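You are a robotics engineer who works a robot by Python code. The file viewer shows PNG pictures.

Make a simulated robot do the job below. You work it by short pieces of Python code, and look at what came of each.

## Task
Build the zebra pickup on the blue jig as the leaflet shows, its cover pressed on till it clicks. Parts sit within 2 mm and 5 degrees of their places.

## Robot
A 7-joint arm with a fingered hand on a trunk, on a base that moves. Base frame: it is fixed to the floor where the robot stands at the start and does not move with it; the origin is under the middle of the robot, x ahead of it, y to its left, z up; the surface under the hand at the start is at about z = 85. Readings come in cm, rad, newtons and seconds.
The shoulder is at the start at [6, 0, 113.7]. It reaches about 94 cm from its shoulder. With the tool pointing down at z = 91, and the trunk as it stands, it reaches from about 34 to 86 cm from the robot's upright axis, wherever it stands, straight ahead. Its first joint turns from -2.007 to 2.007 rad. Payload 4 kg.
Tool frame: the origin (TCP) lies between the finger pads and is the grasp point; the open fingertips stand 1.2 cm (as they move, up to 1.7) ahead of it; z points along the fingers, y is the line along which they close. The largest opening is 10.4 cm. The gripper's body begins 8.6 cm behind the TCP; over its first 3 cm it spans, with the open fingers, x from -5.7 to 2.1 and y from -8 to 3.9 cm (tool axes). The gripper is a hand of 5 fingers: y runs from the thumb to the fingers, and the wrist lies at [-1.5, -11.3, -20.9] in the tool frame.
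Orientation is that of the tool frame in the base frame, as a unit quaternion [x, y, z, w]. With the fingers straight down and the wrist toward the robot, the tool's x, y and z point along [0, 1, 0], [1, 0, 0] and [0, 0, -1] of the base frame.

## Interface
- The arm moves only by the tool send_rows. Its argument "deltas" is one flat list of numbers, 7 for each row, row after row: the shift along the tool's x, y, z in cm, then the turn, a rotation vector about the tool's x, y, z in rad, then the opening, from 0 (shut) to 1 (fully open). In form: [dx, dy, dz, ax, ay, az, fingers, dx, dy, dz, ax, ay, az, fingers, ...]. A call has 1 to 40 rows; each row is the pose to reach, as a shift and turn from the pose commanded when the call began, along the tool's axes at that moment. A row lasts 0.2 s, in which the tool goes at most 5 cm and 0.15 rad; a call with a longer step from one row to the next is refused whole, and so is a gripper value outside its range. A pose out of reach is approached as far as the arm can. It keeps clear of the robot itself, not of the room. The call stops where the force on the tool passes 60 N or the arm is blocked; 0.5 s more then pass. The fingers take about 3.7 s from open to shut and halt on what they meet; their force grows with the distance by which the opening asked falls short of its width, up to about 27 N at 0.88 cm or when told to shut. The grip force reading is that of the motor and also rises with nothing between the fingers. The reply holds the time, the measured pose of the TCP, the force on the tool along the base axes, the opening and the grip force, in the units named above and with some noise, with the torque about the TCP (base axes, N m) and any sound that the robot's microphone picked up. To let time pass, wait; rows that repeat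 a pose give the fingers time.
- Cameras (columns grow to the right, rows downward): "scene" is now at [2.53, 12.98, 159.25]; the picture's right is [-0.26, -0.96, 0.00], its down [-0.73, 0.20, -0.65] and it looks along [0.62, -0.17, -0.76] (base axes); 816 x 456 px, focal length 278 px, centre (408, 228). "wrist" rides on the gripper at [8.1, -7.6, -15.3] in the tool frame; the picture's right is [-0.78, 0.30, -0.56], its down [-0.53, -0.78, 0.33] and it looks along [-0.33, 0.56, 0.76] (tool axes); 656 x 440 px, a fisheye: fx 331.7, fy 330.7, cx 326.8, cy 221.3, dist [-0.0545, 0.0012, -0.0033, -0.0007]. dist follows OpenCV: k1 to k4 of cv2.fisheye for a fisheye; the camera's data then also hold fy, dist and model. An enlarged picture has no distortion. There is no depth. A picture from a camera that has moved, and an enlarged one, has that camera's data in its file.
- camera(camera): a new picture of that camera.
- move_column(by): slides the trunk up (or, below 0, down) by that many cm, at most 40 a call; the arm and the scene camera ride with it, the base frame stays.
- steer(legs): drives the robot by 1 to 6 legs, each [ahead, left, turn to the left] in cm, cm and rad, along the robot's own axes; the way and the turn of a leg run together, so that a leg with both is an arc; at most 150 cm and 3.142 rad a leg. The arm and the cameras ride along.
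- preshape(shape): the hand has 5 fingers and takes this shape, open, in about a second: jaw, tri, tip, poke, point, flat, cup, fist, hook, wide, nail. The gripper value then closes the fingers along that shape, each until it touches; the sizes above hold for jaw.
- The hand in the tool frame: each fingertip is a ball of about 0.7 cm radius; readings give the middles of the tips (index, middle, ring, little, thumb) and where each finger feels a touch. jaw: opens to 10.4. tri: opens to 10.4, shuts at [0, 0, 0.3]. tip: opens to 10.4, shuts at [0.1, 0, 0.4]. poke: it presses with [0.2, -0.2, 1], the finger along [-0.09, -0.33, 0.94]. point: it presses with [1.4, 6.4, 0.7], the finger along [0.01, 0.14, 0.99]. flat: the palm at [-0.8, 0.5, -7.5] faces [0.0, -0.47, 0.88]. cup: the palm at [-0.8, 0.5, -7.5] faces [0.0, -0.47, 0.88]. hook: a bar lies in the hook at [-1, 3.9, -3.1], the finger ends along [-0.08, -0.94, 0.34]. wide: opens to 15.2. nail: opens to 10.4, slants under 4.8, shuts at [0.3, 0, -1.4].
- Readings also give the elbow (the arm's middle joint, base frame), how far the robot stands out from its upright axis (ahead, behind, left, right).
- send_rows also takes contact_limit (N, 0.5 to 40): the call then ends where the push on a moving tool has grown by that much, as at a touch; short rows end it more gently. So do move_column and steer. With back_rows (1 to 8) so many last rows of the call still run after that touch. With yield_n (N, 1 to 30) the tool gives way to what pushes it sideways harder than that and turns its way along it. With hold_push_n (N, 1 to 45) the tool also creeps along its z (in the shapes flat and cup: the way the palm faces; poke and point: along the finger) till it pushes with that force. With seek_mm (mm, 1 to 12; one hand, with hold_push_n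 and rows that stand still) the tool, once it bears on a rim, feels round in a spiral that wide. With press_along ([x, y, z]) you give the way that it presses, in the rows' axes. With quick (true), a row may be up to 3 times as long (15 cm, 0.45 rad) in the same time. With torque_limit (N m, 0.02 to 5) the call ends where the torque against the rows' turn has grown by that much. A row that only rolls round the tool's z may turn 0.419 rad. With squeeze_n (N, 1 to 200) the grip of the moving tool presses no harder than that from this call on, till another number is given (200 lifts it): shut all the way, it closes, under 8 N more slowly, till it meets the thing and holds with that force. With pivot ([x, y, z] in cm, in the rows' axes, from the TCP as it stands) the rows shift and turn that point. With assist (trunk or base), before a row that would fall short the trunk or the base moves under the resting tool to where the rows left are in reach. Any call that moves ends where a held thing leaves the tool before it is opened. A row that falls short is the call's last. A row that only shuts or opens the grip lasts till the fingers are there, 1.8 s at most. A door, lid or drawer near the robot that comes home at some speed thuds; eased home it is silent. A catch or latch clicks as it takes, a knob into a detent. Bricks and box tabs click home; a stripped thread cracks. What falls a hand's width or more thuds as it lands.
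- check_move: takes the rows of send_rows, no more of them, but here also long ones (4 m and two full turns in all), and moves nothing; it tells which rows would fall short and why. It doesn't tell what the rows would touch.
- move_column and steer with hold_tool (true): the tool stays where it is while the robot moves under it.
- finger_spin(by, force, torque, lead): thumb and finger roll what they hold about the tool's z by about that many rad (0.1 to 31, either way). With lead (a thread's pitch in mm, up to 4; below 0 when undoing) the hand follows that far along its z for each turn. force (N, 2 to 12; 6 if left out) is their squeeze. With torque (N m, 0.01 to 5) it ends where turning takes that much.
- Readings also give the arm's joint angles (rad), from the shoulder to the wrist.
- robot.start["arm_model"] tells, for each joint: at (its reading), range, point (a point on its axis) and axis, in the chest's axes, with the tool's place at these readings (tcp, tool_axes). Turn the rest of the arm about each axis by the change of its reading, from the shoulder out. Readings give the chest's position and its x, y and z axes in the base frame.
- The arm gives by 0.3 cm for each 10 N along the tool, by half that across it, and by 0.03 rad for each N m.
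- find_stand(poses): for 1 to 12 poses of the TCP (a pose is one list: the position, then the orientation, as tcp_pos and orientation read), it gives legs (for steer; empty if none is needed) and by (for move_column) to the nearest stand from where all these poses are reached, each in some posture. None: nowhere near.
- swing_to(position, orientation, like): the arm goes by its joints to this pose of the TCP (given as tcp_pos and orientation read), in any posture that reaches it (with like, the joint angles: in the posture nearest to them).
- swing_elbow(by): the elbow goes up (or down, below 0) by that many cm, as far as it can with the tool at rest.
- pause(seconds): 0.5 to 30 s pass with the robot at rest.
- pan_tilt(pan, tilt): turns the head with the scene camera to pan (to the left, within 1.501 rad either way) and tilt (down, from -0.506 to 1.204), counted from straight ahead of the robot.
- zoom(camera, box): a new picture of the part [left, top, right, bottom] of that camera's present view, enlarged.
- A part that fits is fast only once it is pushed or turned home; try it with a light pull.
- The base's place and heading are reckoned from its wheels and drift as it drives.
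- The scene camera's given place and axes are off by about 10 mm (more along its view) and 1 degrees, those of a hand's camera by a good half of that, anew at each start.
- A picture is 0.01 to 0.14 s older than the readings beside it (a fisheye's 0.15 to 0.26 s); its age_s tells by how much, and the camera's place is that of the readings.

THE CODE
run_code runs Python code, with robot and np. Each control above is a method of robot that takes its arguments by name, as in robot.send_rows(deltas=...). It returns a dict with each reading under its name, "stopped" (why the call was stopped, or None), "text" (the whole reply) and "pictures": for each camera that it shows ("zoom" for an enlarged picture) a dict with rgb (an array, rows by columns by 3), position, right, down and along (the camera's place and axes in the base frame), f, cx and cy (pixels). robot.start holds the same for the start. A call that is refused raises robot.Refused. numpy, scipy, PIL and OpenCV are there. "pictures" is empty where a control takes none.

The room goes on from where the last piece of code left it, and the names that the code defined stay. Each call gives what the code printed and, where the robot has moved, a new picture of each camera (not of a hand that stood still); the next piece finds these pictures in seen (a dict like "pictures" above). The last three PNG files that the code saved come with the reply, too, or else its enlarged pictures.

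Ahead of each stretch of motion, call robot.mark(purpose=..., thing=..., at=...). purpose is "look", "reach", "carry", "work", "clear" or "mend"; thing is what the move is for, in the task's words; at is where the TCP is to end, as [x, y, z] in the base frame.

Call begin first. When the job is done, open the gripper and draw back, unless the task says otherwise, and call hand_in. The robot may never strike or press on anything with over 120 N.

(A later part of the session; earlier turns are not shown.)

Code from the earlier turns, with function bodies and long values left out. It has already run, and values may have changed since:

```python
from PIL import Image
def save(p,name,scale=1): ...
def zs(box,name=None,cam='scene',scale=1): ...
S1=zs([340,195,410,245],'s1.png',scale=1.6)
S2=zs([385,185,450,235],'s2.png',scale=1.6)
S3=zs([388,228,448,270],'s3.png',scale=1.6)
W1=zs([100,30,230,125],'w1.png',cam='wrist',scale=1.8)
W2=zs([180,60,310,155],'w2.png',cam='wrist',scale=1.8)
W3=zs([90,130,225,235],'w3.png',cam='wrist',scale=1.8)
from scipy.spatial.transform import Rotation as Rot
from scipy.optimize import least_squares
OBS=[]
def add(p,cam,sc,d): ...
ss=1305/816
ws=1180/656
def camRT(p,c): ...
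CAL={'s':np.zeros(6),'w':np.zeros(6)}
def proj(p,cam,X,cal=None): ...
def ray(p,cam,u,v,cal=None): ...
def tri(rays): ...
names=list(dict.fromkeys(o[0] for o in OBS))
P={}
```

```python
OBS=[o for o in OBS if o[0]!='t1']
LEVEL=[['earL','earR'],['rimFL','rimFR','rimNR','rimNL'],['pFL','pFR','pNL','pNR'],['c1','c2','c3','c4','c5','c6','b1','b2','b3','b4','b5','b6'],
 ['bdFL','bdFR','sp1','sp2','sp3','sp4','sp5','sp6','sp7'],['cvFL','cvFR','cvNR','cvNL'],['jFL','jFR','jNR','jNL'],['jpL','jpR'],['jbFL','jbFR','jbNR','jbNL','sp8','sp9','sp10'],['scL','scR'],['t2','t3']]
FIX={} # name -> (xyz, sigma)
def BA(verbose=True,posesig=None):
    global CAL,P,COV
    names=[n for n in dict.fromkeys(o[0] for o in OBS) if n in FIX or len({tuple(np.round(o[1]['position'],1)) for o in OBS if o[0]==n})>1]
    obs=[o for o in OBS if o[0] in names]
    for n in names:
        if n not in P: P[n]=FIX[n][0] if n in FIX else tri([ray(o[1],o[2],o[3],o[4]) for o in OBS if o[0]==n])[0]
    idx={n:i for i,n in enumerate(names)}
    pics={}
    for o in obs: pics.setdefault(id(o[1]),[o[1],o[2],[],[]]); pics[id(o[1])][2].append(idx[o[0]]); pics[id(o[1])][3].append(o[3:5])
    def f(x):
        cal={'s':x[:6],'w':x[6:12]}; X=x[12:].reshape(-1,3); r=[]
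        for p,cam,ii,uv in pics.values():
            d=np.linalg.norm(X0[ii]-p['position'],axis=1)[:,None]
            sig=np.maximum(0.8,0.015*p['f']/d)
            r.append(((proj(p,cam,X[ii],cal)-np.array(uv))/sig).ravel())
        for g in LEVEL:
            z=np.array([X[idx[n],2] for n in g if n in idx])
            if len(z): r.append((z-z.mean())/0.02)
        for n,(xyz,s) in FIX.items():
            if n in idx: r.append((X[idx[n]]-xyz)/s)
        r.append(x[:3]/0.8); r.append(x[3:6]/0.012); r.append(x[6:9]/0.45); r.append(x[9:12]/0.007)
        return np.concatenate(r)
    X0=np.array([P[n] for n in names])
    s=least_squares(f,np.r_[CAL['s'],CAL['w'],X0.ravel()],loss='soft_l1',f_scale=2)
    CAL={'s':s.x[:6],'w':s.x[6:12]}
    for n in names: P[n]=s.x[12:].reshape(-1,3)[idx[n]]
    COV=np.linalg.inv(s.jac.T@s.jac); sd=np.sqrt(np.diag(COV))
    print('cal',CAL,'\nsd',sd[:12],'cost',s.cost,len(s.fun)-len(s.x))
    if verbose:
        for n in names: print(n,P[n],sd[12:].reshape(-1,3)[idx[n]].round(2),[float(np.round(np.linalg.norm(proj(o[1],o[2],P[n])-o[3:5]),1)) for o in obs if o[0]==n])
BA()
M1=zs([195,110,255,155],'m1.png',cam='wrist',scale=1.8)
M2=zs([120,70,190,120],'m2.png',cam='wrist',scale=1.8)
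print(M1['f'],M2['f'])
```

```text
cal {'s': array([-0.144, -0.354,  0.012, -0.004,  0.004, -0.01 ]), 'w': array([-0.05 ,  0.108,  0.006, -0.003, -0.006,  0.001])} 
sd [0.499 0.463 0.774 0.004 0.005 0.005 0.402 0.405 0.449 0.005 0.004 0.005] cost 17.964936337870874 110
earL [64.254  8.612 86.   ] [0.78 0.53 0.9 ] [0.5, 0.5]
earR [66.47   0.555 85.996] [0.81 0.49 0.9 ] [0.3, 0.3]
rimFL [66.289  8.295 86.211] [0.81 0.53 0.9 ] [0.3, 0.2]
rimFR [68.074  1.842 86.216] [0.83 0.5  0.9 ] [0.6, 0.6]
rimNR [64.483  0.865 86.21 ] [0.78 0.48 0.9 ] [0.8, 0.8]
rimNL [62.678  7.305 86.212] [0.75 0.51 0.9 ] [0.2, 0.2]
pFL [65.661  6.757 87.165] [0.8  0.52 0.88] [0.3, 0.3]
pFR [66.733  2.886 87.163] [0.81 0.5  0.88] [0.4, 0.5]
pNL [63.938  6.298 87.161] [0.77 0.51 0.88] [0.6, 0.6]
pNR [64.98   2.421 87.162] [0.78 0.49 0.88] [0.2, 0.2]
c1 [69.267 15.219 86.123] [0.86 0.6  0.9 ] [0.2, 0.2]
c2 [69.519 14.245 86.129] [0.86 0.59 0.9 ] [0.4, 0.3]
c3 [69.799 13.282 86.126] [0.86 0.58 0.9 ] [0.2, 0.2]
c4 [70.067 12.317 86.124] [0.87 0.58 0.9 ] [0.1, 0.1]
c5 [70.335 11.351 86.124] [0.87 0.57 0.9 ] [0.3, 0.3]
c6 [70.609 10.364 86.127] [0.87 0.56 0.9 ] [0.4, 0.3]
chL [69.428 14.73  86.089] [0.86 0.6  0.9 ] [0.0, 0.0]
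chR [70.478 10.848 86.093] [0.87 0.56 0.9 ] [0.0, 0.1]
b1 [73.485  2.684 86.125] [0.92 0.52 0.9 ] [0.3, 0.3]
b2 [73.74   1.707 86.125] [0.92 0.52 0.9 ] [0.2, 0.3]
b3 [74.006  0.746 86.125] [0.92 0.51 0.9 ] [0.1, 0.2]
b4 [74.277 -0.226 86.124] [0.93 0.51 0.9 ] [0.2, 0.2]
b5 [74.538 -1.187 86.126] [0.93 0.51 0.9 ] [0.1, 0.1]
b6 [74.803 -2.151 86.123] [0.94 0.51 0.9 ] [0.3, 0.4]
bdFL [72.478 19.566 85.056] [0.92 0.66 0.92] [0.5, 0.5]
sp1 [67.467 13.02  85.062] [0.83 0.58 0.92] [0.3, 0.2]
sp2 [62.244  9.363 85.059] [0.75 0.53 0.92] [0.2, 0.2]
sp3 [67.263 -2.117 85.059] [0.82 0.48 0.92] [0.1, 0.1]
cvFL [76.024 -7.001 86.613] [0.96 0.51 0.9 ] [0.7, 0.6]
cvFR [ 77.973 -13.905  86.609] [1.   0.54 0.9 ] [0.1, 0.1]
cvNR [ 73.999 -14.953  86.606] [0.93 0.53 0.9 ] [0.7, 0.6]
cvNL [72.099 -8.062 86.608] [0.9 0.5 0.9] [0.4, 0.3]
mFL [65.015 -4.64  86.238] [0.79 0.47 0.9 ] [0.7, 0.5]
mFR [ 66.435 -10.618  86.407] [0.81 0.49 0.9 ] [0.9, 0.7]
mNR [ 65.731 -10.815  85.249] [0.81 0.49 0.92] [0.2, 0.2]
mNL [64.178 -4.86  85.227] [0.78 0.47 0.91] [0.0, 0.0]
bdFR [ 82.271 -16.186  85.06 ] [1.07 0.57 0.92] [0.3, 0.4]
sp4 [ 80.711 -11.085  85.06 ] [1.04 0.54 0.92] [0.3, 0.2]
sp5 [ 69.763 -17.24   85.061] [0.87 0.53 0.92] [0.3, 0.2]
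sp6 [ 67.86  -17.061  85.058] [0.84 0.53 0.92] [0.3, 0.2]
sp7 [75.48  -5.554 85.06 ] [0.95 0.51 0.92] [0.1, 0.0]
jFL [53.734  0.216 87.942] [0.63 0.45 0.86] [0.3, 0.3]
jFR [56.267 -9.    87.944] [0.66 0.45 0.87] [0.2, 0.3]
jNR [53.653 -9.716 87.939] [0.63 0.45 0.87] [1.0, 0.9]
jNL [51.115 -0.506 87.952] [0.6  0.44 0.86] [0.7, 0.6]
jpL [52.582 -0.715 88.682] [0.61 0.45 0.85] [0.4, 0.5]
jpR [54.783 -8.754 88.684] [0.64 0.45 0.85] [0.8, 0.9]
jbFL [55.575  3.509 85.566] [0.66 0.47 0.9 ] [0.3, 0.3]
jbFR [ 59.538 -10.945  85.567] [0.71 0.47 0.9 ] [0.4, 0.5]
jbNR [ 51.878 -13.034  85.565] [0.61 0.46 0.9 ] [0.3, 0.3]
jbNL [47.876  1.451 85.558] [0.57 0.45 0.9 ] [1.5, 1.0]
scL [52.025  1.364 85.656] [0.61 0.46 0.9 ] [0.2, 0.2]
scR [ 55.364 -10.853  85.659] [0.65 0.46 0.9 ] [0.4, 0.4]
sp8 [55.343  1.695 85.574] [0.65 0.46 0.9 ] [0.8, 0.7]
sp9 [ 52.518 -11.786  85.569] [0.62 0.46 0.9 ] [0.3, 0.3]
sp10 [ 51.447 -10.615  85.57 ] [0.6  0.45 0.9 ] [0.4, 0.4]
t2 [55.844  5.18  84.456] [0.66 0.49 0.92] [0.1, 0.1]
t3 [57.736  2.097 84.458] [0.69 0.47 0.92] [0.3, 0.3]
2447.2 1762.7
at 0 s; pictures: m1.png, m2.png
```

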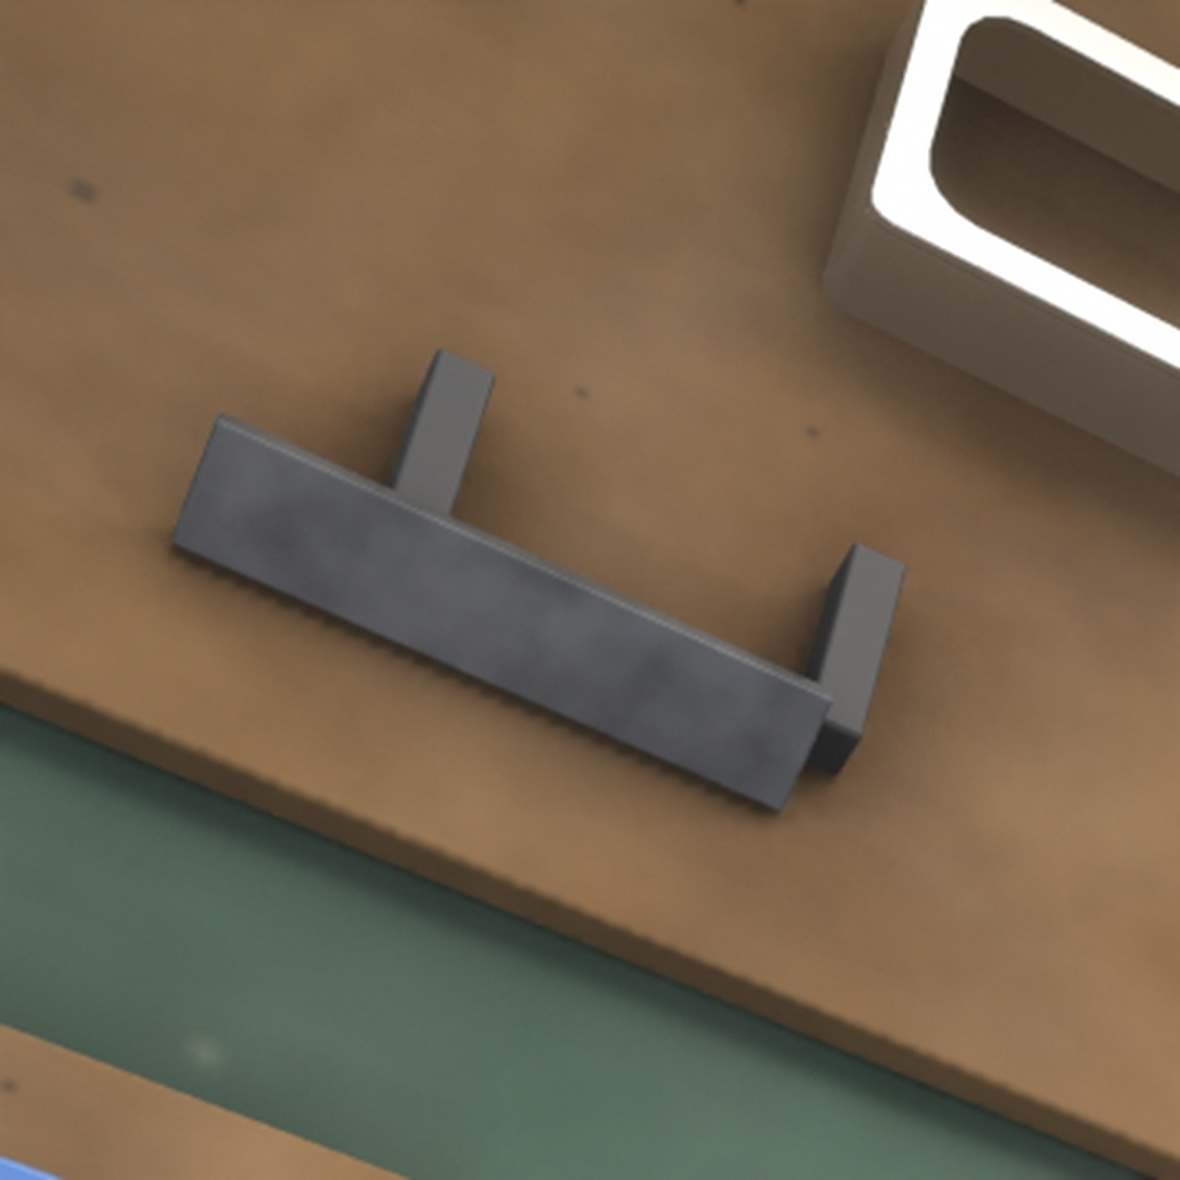

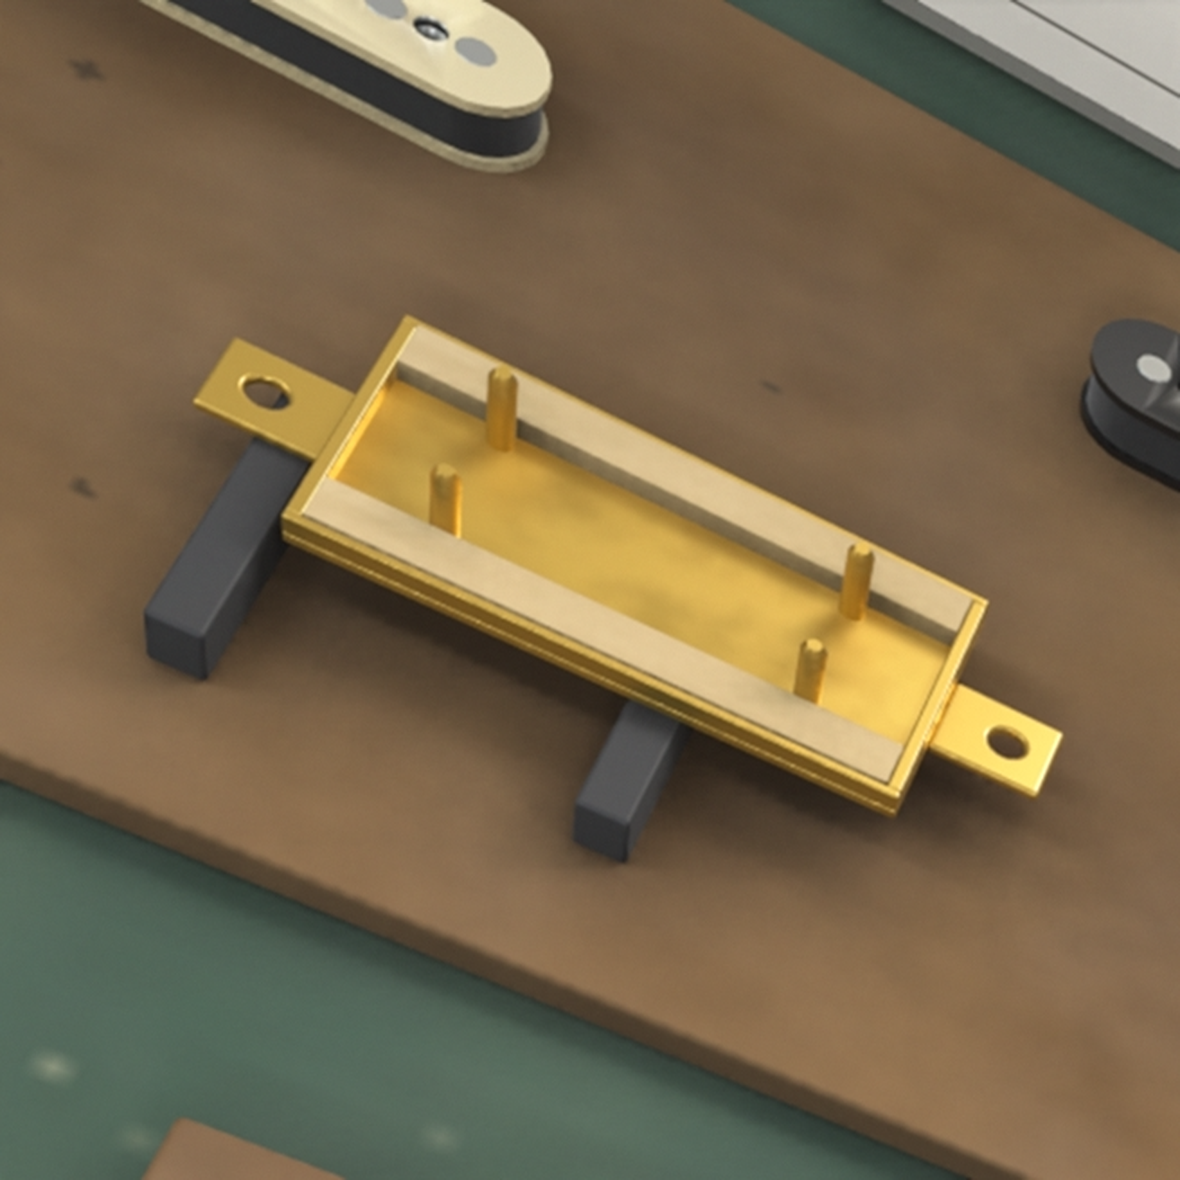

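```python
from PIL import ImageDraw
import cv2
ST=robot.start
def pose(r): return np.array(r['tcp_pos'],float),Rot.from_quat(r['orientation']).as_matrix()
def tipsW(r):
    t,R=pose(r); return np.array(r['fingertips'])@R.T+t
W0=robot.start['pictures']['wrist']
t0,R0=pose(ST)
CT=R0.T@(W0['position']-t0); CR=R0.T@np.array([W0['right'],W0['down'],W0['along']]).T
print(CT,CR)
def fish(X,r):
    t,R=pose(r); Rc=R@CR; p=dict(position=t+R@CT,right=Rc[:,0],down=Rc[:,1],along=Rc[:,2])
    Rc,tc=camRT(p,CAL['w']); q=(np.asarray(X)-tc)@Rc
    rr=np.hypot(q[0],q[1]); th=np.arctan2(rr,q[2]); k=W0['dist']; td=th*(1+k[0]*th**2+k[1]*th**4+k[2]*th**6+k[3]*th**8)
    return np.array([W0['f']*td*q[0]/rr+W0['cx'],W0['fy']*td*q[1]/rr+W0['cy']]),np.linalg.norm(q)
def wz(X,half,r=None):
    uv,d=fish(X,r or ST); h=half/d*331
    return zs([float(max(0,uv[0]-h)),float(max(0,uv[1]-h)),float(min(656,uv[0]+h)),float(min(440,uv[1]+h))],cam='wrist')
def sz(X,half):
    p=robot.camera(camera='scene')['pictures']['scene']; uv=proj(p,'s',X); h=half/np.linalg.norm(X-p['position'])*278
    return zs([float(uv[0]-h),float(uv[1]-h*.56),float(uv[0]+h),float(uv[1]+h*.56)])
def show(p,cam,name,sc=1.5,pts=None,balls=None,lines=None):
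    im=Image.fromarray(np.asarray(p['rgb']).astype(np.uint8)); im=im.resize((int(im.width*sc),int(im.height*sc)),Image.LANCZOS); d=ImageDraw.Draw(im)
    for X in (pts if pts is not None else []):
        u,v=proj(p,cam,X)*sc-0.5; d.line([u-4,v,u+4,v],fill=(255,0,0)); d.line([u,v-4,u,v+4],fill=(255,0,0))
    for X in (balls if balls is not None else []):
        n=X-p['position']; n/=np.linalg.norm(n); a=np.cross(n,[0,0,1.]); a/=np.linalg.norm(a); b=np.cross(n,a)
        th=np.linspace(0,2*np.pi,40); uv=proj(p,cam,X+0.7*(np.outer(np.cos(th),a)+np.outer(np.sin(th),b)))*sc-0.5
        d.line([tuple(x) for x in uv],fill=(255,255,0))
    for L in (lines or []):
        uv=proj(p,cam,np.array(L))*sc-0.5; d.line([tuple(x) for x in uv],fill=(0,255,0))
    im.save(name)
T=tipsW(ST)
F1=wz(T[4],2.5); F2=wz(T[1],4)
show(F1,'w','f1.png',1.2,pts=T,balls=T); show(F2,'w','f2.png',1.2,pts=T,balls=T)
```

```text
[  8.221  -7.62  -15.289] [[-0.775 -0.536 -0.334]
 [ 0.299 -0.777  0.554]
 [-0.556  0.33   0.763]]
at 0 s; pictures: f1.png, f2.png
```

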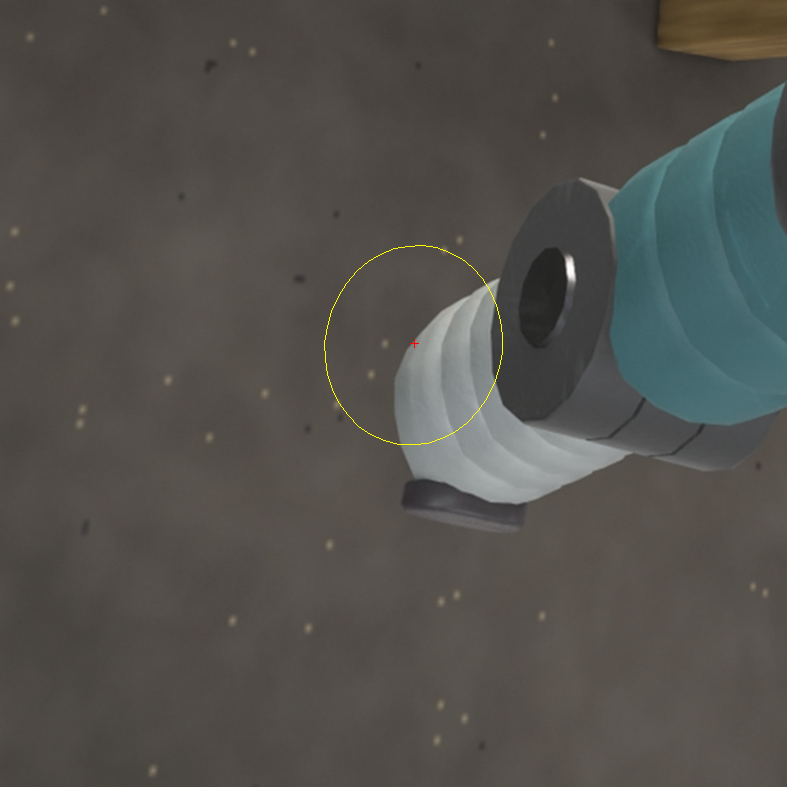

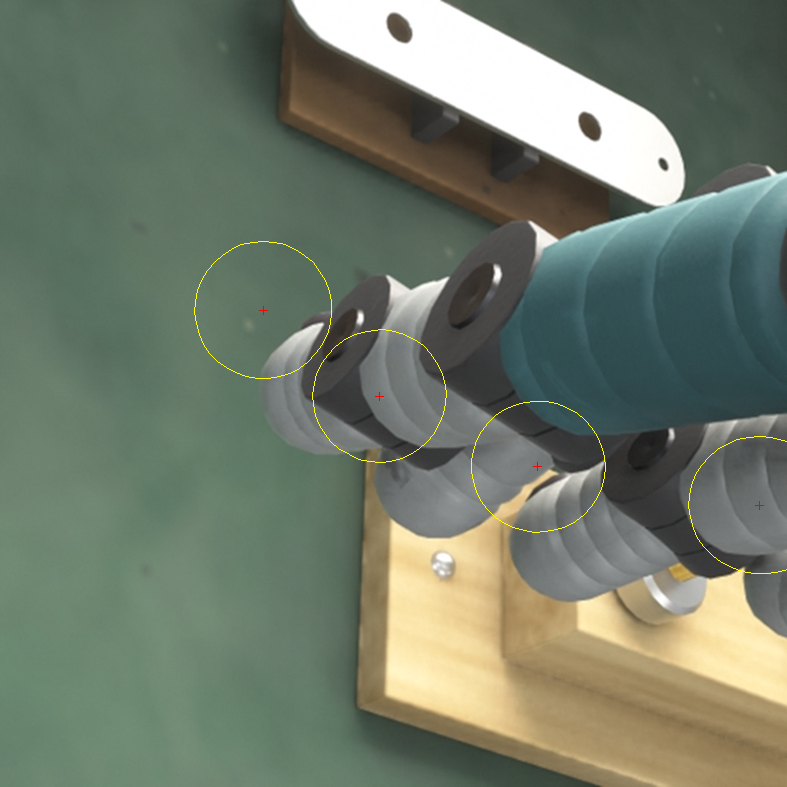

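```python
def addtips(p,cam,sc,tag,T,d,s=0.07):
    for i,uv in d.items():
        n=f'{tag}_{i}'; FIX[n]=(T[i].copy(),s); add(p,cam,sc,{n:uv})
addtips(F1,'w',1.2,'T0',T,{4:(487,402)})
addtips(F2,'w',1.2,'T0',T,{0:(328,387),1:(441,472),2:(575,537)})
BA(False)
F3=sz(np.array([43.5,-20.5,109.5]),13)
show(F3,'s','f3.png',1.6,pts=T,balls=T);show(F1,'w','f1.png',1.0,pts=T,balls=T); show(F2,'w','f2.png',1.0,pts=T,balls=T)
for n in ['earL','earR','jpL','jpR','sp1','t2']: print(n,P[n])
```

```text
cal {'s': array([-0.659, -0.413,  0.141, -0.004, -0.001, -0.015]), 'w': array([-0.621, -0.561, -0.479,  0.001, -0.009, -0.003])} 
sd [0.412 0.355 0.778 0.004 0.004 0.004 0.081 0.108 0.151 0.004 0.004 0.004] cost 24.070524229348393 118
earL [63.908  9.568 86.689]
earR [66.151  1.609 86.686]
jpL [52.417  0.258 89.342]
jpR [54.645 -7.682 89.344]
sp1 [67.059 13.952 85.763]
t2 [55.608  6.115 85.161]
at 0 s; pictures: f3.png, f1.png, f2.png
```

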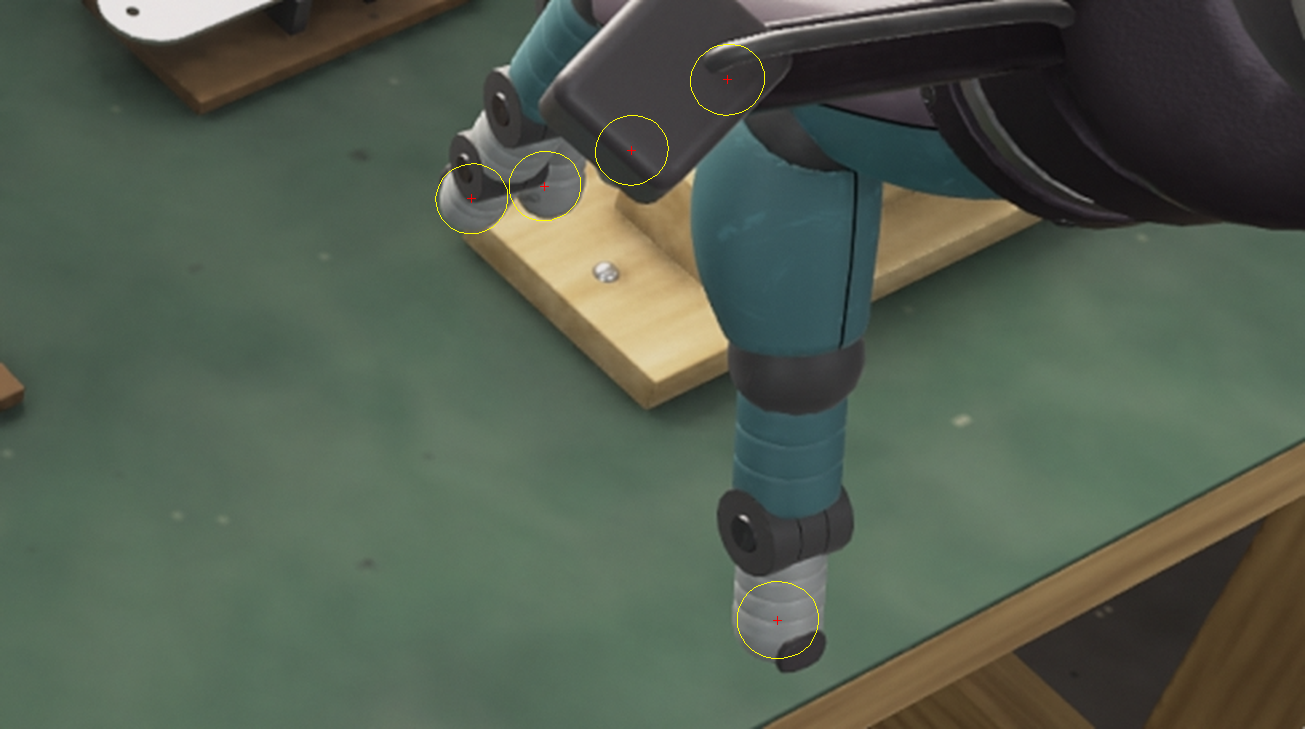

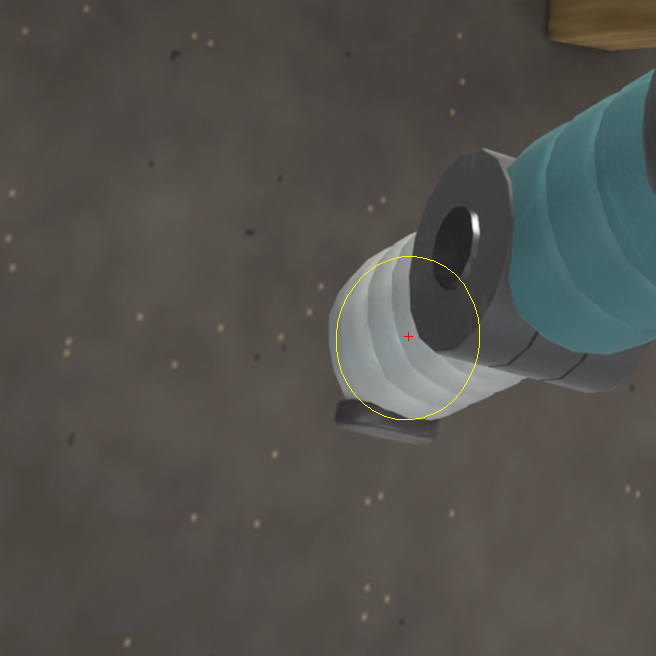

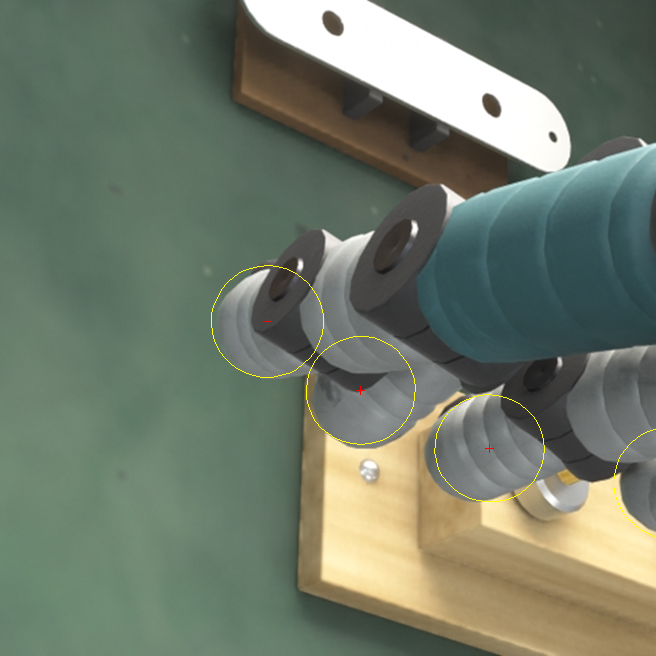

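```python
addtips(F3,'s',1.6,'T0',T,{4:(777,620),0:(474,198),1:(548,186)})
BA(False)
def Rdown(yaw):
    return Rot.from_euler('z',yaw).as_matrix()@np.array([[0,1,0],[1,0,0],[0,0,-1.]])
def yawof(a,b):
    d=np.asarray(a)-b; return np.arctan2(-d[0],d[1])
for a,b in [('earL','earR'),('jpL','jpR'),('jFL','jFR'),('c1','c6'),('b1','b6'),('mNL','mNR'),('cvFL','cvFR')]: print(a,(P[a]+P[b])/2,np.degrees(yawof(P[a],P[b])),np.linalg.norm(P[a]-P[b]))
CMD=[t0.copy(),R0.copy(),1.0]
LOG=[]
def wcam():
    p=robot.camera(camera='wrist')['pictures']['wrist']; return p
def upd(r,keys=('t','tcp_pos','ft_force','wrist_torque','opening','finger_force','fingertips'),full=False):
    global ST
    ST=r; p=wcam(); LOG.append((r,{k:p[k] for k in ('position','right','down','along')}))
    if full: print(r['text'])
    else:
        skip={'text','pictures','joint angles','elbow','trunk travel left (down, up)','robot x, y, heading','stands out','chest position','chest axes','head pan, tilt','orientation','shape'}
        print({k:v for k,v in r.items() if k not in skip})
def mkrows(poses):
    out=[]
    for t,R,g in poses:
        out+=list(CMD[1].T@(np.asarray(t)-CMD[0]))+list(Rot.from_matrix(CMD[1].T@R).as_rotvec())+[float(np.clip(g,0,1))]
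    return [float(x) for x in out]
def send(poses,**kw):
    r=robot.send_rows(deltas=mkrows(poses),**kw)
    if r['stopped'] or 'hold_push_n' in kw or 'yield_n' in kw:
        t,R=pose(r); CMD[:]=[t,R,poses[-1][2]]
    else: CMD[:]=[np.array(poses[-1][0],float),poses[-1][1],poses[-1][2]]
    upd(r); return r
def path(ctrl,R=None,g=None,v=2.5,n=None,rfrac=1.0):
    # Bezier through control points, eased
    from math import comb
    C=np.array([CMD[0]]+list(ctrl),float); k=len(C)-1
    u=np.linspace(0,1,400); B=sum(comb(k,i)*np.outer(u**i*(1-u)**(k-i),C[i]) for i in range(k+1))
    s=np.r_[0,np.cumsum(np.linalg.norm(np.diff(B,axis=0),axis=1))]+u*1e-9
    R=CMD[1] if R is None else R; g=CMD[2] if g is None else g
    rv=Rot.from_matrix(CMD[1].T@R).as_rotvec()
    n=n or int(max(2,np.ceil(s[-1]/v),np.ceil(np.linalg.norm(rv)/0.09/rfrac)))
    out=[]
    for i in range(1,n+1):
        a=i/n; e=3*a*a-2*a**3; er=min(1,e/rfrac)
        out.append((np.array([np.interp(e*s[-1],s,B[:,j]) for j in range(3)]),CMD[1]@Rot.from_rotvec(rv*er).as_matrix(),CMD[2]+(g-CMD[2])*min(1,a*1.3)))
    return out
UP=np.array([0,0,1.])
pc=(P['earL']+P['earR'])/2; yp=yawof(P['earL'],P['earR'])
tgt=pc+UP*4.5
ps=path([pc+UP*14,tgt],Rdown(yp),0.53)
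print(len(ps),robot.check_move(deltas=mkrows(ps))['text'])
LOG.append((robot.start,W0))
robot.mark(purpose='reach',thing='baseplate',at=[float(x) for x in pc+UP*0.35])
upd(robot.preshape(shape='tri'))
r=send(ps); print(tgt, r['text'])
```

```text
cal {'s': array([-0.662, -0.487,  0.066, -0.005, -0.001, -0.014]), 'w': array([-0.597, -0.548, -0.469,  0.002, -0.01 , -0.003])} 
sd [0.335 0.269 0.494 0.004 0.004 0.004 0.075 0.099 0.128 0.004 0.003 0.004] cost 25.25158394528192 124
earL [65.043  5.617 86.7  ] 15.68853457555428 8.273726744966275
jpL [53.54  -3.691 89.347] 15.638102502560102 8.249963381193345
jFL [54.842 -3.342 88.615] 15.693322652100077 9.459946711297128
c1 [69.523 13.776 86.833] 15.756103875407362 4.988887167310705
b1 [73.751  1.399 86.832] 15.55020710531188 4.959758803114817
mNL [64.705 -6.682 85.948] 14.877368711612705 6.086465561556102
cvFL [76.629 -9.192 87.313] 16.058085597081106 7.094173304365441
16 every row is in reach
fingertips at the last pose, as now bent (base frame): [[70.4, 7.7, 90.8], [70.9, 6.1, 90.7], [71.4, 4.5, 91.1], [71.6, 3.0, 93.0], [59.3, 4.0, 90.9]]
{'stopped': None, 't': 0.9, 'tcp_pos': [43.45, -20.18, 108.96], 'ft_force': [0.5, -0.8, 0.1], 'wrist_torque': [0.02, 0.01, -0.01], 'opening': 10.24, 'finger_force': 0.1, 'fingertips': [[0.79, 5.81, 0.34], [-0.88, 5.91, 0.41], [-2.47, -0.77, -4.91], [-3.54, -0.86, -5.48], [-0.06, -5.85, 0.17]]}
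{'stopped': None, 't': 5.2, 'tcp_pos': [64.84, 5.77, 91.1], 'ft_force': [-0.2, -0.1, -0.6], 'wrist_torque': [-0.04, 0.0, 0.01], 'opening': 5.36, 'finger_force': 0.1, 'fingertips': [[0.86, 3.34, 0.38], [-0.89, 3.5, 0.32], [-2.51, -0.72, -5.55], [-3.76, -0.83, -6.2], [0.04, -3.59, 0.28]], "joints allow a turn about the tool's z of": [2.793, -2.269]}
[65.043  5.617 91.2  ] t: 5.2
tcp_pos: [64.84, 5.77, 91.1]
orientation: [0.604, 0.797, -0.002, 0.0]
ft_force: [-0.2, -0.1, -0.6]
wrist_torque: [-0.04, 0.0, 0.01]
opening: 5.36
finger_force: 0.1
shape: tri
fingertips: [[0.86, 3.34, 0.38], [-0.89, 3.5, 0.32], [-2.51, -0.72, -5.55], [-3.76, -0.83, -6.2], [0.04, -3.59, 0.28]]
joint angles: [0.082, 0.798, 0.147, 1.621, 0.555, 0.124, -0.817]
elbow: [31.31, -2.1, 138.04]
joints allow a turn about the tool's z of: [2.793, -2.269]
trunk travel left (down, up): [-71.7, 27.3]
robot x, y, heading: [-0.04, 0.12, 0.0]
stands out: [71.9, 27.6, 27.6, 27.6]
chest position: [0.28, 0.07, 113.73]
chest axes: [[1.0, 0.0, -0.0018], [0.0, 1.0, -0.0006], [0.0018, 0.0006, 1.0]]
head pan, tilt: [-0.269, 0.866]
at 5 s; pictures: scene, wrist
```

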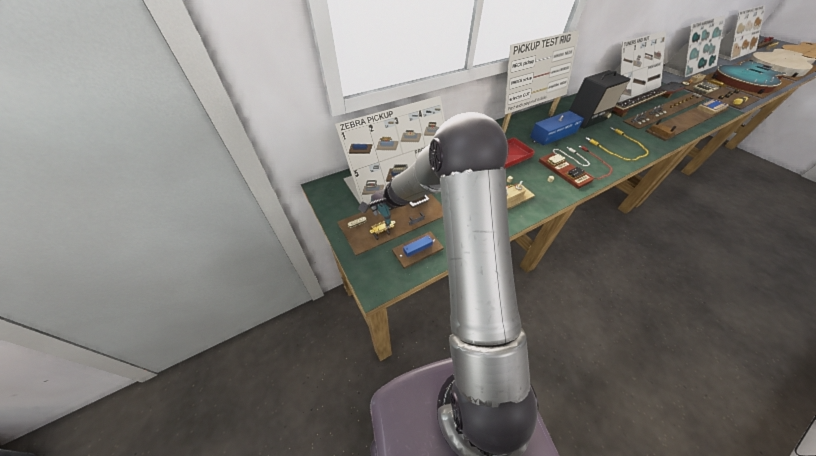

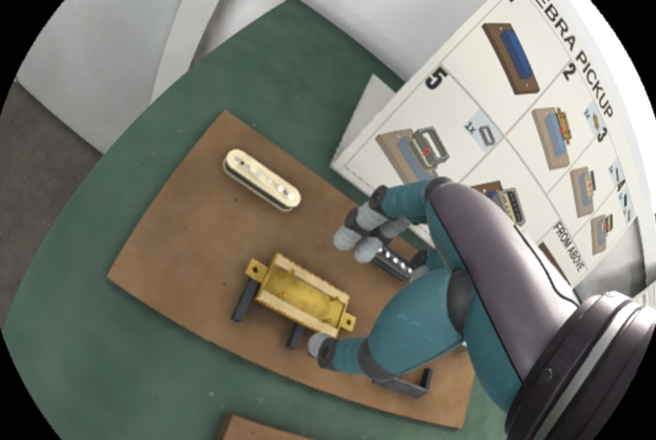

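```python
for r,p in LOG:
    t,R=pose(r); print(R.T@(p['position']-t), Rot.from_matrix(CR.T@R.T@np.array([p['right'],p['down'],p['along']]).T).as_rotvec())
T=tipsW(ST)
allP=lambda: [P[n] for n in P if n not in FIX]
A1=wz(pc,6); A2=wz(np.array([69.5,13.8,86.8]),6); A3=wz(T[[0,1,4]].mean(0),5.5)
show(A1,'w','a1.png',1.8,pts=allP()); show(A2,'w','a2.png',1.5,pts=allP()); show(A3,'w','a3.png',1.5,balls=T[[0,1,4]],pts=T[[0,1,4]])
print(A1['position'],A2['position'],LOG[-1][1]['position'])
```

```text
[  8.221  -7.62  -15.289] [ 0. -0.  0.]
[  8.221  -7.643 -15.268] [0.001 0.001 0.001]
[  8.052  -7.624 -15.325] [0.    0.    0.003]
[ 55.36  11.51 106.43] [ 55.36  11.51 106.43] [ 55.36  11.51 106.43]
at 5 s; pictures: a1.png, a2.png, a3.png
```

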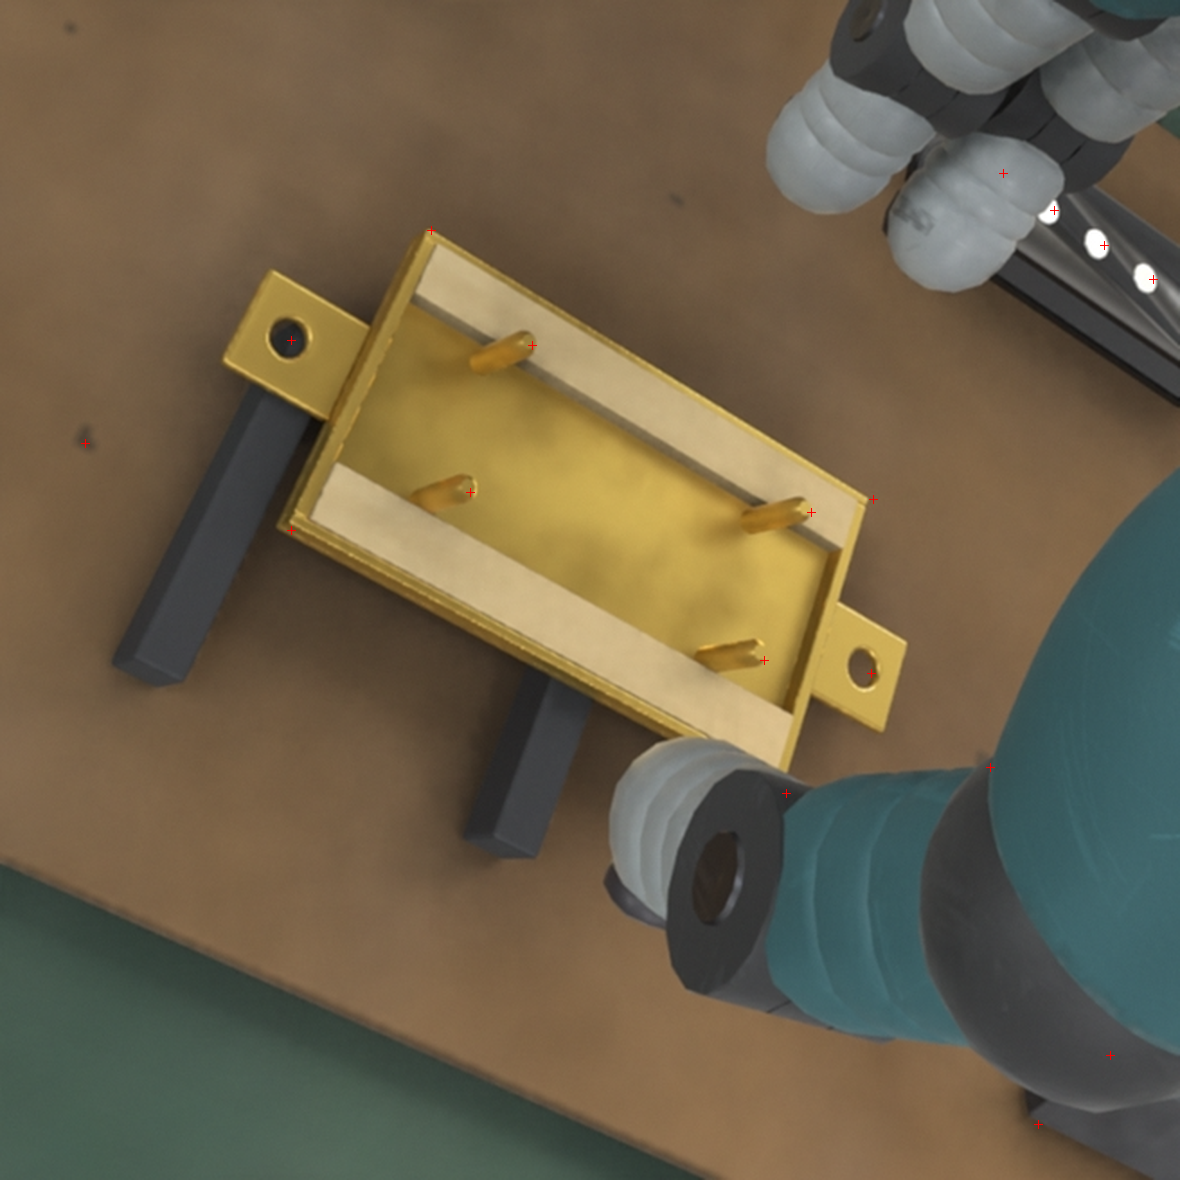

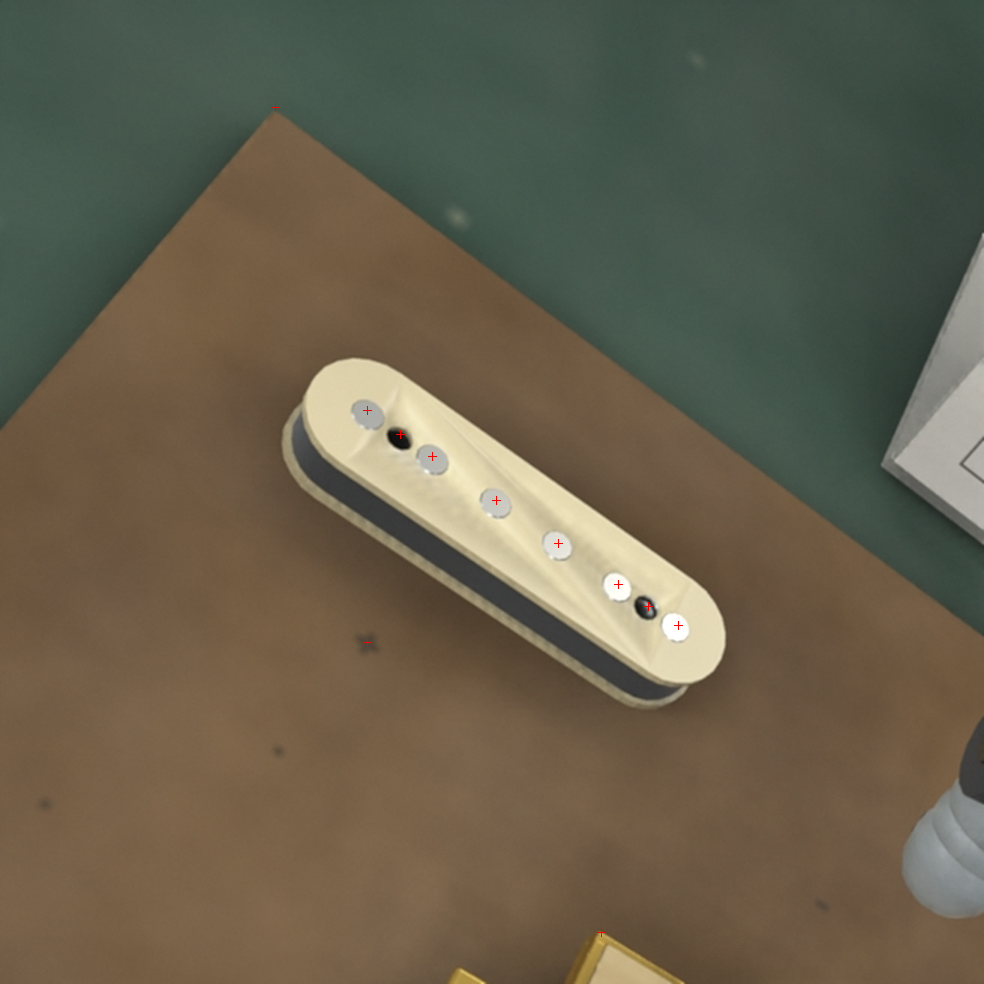

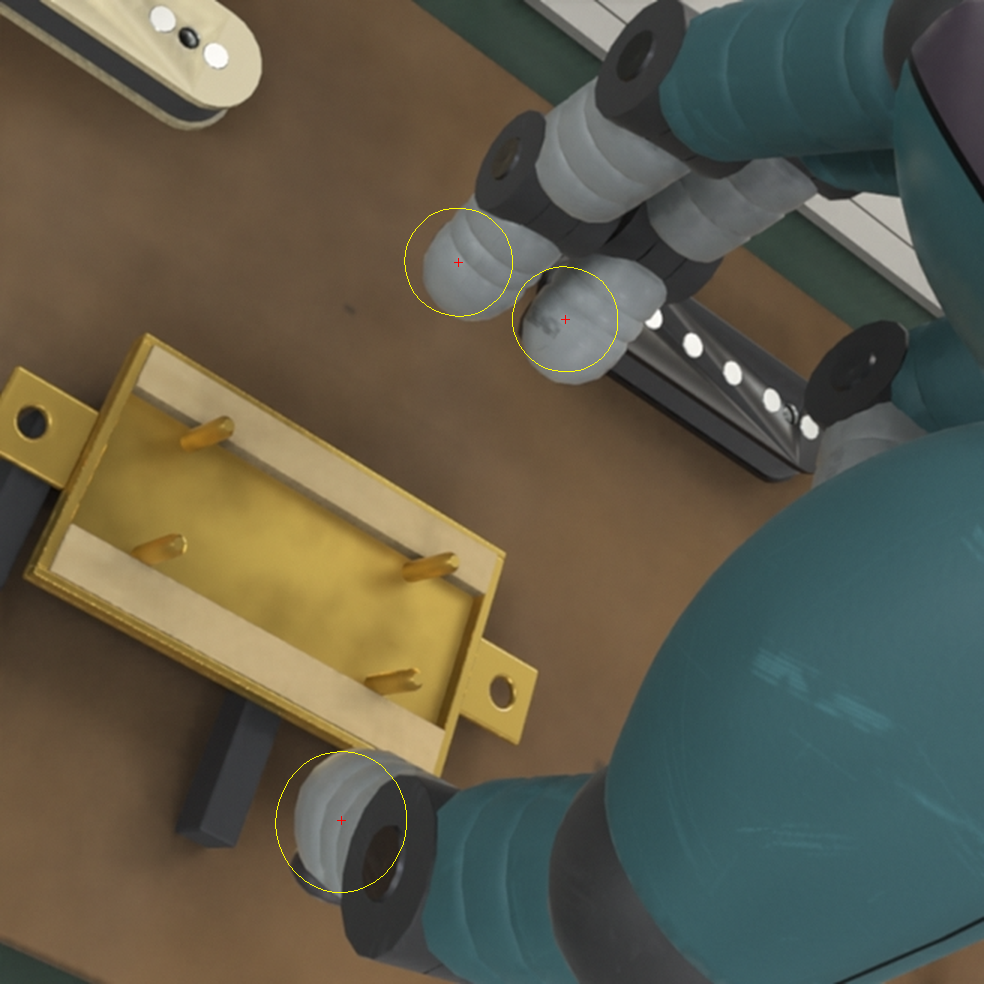

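```python
CT=np.array([8.11,-7.62,-15.3])
def Rc_of(p):
    U,_,Vt=np.linalg.svd(np.array([p['right'],p['down'],p['along']]).T); return U@Vt
def calCR():
    global CR
    CR=Rot.from_matrix([pose(r)[1].T@Rc_of(p) for r,p in LOG]).mean().as_matrix()
calCR()
def tpose(p=None):
    p=p or LOG[-1][1]; R=Rc_of(p)@CR.T; return p['position']-R@CT,R
def tipsW(r=None,p=None):
    t,R=tpose(p); return np.array((r or ST)['fingertips'])@R.T+t
T0=tipsW(robot.start,W0)
for i in (0,1,2,4): FIX[f'T0_{i}']=(T0[i],0.07)
T=tipsW()
add(A1,'w',1.8,dict(earL=(289,338),earR=(863,668),rimFL=(431,230),rimFR=(868,499),pFL=(527,343),pFR=(803,509),pNL=(469,487),pNR=(759,652),sp2=(85,438),b3=(1097,244),b4=(1144,278)))
add(A2,'w',1.5,dict(c1=(368,414),c2=(433,459),c3=(496,502),c4=(557,545),c5=(617,586),c6=(676,627),chL=(399,438),chR=(646,607),bdFL=(276,111),sp1=(367,643)))
add(A3,'w',1.5,dict(b5=(772,400),b6=(809,427)))
addtips(A3,'w',1.5,'T1',T,{0:(476,267),1:(575,330),4:(362,820)})
BA(False)
def onz(p,cam,u,v,z,sc):
    t,d=ray(p,cam,(u+.5)/sc,(v+.5)/sc); return t+d*(z-t[2])/d[2]
pc=(P['earL']+P['earR'])/2; yp=yawof(P['earL'],P['earR']); Rp=Rdown(yp)
print(pc,np.degrees(yp),'board',P['sp1'][2],'table',P['t2'][2])
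for n in ['earL','earR','rimFL','rimFR','rimNL','rimNR','pFL','pFR','pNL','pNR']: print(n,(P[n]-pc)@Rp)
for uv in [(492,835),(537,855),(133,657),(184,680)]: print('rail',(onz(A1,'w',*uv,pc[2]-0.15,1.8)-pc)@Rp)
for uv in [(273,269),(223,360),(907,642),(885,731),(267,333),(312,343)]: print('ear',(onz(A1,'w',*uv,pc[2],1.8)-pc)@Rp)
for uv in [(413,292),(337,462),(843,549),(794,714),(436,246),(311,518)]: print('sp',(onz(A1,'w',*uv,P['rimFL'][2],1.8)-pc)@Rp)
print(tpose(),CMD)
```

```text
cal {'s': array([-1.048, -0.59 , -0.062, -0.007,  0.002, -0.015]), 'w': array([-0.735, -0.69 , -0.547, -0.003, -0.009, -0.003])} 
sd [0.145 0.19  0.086 0.002 0.002 0.001 0.046 0.053 0.086 0.002 0.002 0.001] cost 33.20455341098793 176
[65.06   5.74  86.477] 15.63079393012951 board 85.54712709207675 table 84.98655660356934
earL [ 4.144 -0.    -0.004]
earR [-4.144  0.     0.004]
rimFL [ 3.29   1.853 -0.249]
rimFR [-3.346  1.84  -0.256]
rimNL [ 3.303 -1.862 -0.249]
rimNR [-3.335 -1.831 -0.247]
pFL [ 2.005  0.868 -1.151]
pFR [-1.981  0.87  -1.148]
pNL [ 1.996 -0.883 -1.152]
pNR [-1.98  -0.895 -1.147]
rail [-0.285 -3.607  0.15 ]
rail [-0.869 -3.585  0.15 ]
rail [ 4.086 -3.608  0.15 ]
rail [ 3.512 -3.588  0.15 ]
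ear [4.648 0.589 0.   ]
ear [ 4.68  -0.576  0.   ]
ear [-4.653  0.57   0.   ]
ear [-4.682 -0.562  0.   ]
ear [ 4.386 -0.076  0.   ]
ear [3.889 0.079 0.   ]
sp [ 3.166  1.091 -0.249]
sp [ 3.139 -1.025 -0.249]
sp [-3.213  1.09  -0.249]
sp [-3.214 -1.009 -0.249]
sp [ 3.148  1.719 -0.249]
sp [ 3.14  -1.68  -0.249]
(array([64.844,  5.715, 91.12 ]), array([[-0.269,  0.963, -0.002],
       [ 0.963,  0.269, -0.002],
       [-0.002, -0.003, -1.   ]])) [array([65.043,  5.617, 91.2  ]), array([[-0.27 ,  0.963,  0.   ],
       [ 0.963,  0.27 ,  0.   ],
       [-0.   ,  0.   , -1.   ]]), 0.53]
at 5 s; pictures: none, as the robot has not moved
```

```python
def aim(t,R,k=1.0):
    ta,Ra=tpose(); dR=Rot.from_matrix(Ra.T@CMD[1]).as_rotvec()
    return np.asarray(t)+k*(CMD[0]-ta), R@Rot.from_rotvec(k*dR).as_matrix()
g=pc+Rp@np.array([0.6,0.05,0]); g[2]=86.87
t,R=aim(g,Rp,0.8)
robot.mark(purpose='reach',thing='baseplate',at=[float(x) for x in g])
r=send(path([t+UP*2,t],R,0.46,n=5),contact_limit=6)
print(g,tpose())
T=tipsW(); print((T-pc)@Rp)
B1=wz(pc,6); show(B1,'w','a1.png',1.5,pts=allP(),balls=T[[0,1,4]])
B2=sz(pc,9); show(B2,'s','a2.png',1.5,pts=allP(),balls=T[[0,1,4]])
```

```text
{'stopped': None, 't': 7.4, 'tcp_pos': [65.09, 6.22, 86.8], 'ft_force': [-0.6, 0.4, 0.3], 'wrist_torque': [0.06, 0.01, -0.02], 'opening': 4.83, 'finger_force': 0.0, 'fingertips': [[0.82, 3.0, 0.46], [-0.91, 3.11, 0.38], [-2.51, -0.72, -5.55], [-3.51, -0.81, -6.21], [0.03, -3.19, 0.24]], "joints allow a turn about the tool's z of": [2.793, -2.269]}
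[64.946  6.331 86.87 ] (array([64.944,  6.234, 86.873]), array([[-0.269,  0.963, -0.002],
       [ 0.963,  0.269, -0.002],
       [-0.001, -0.002, -1.   ]]))
[[ 1.326  3.02   0.072]
 [-0.404  3.13  -0.01 ]
 [-1.996 -0.686 -5.951]
 [-2.996 -0.775 -6.612]
 [ 0.536 -3.17  -0.163]]
at 7 s; pictures: scene, wrist, a1.png, a2.png
```

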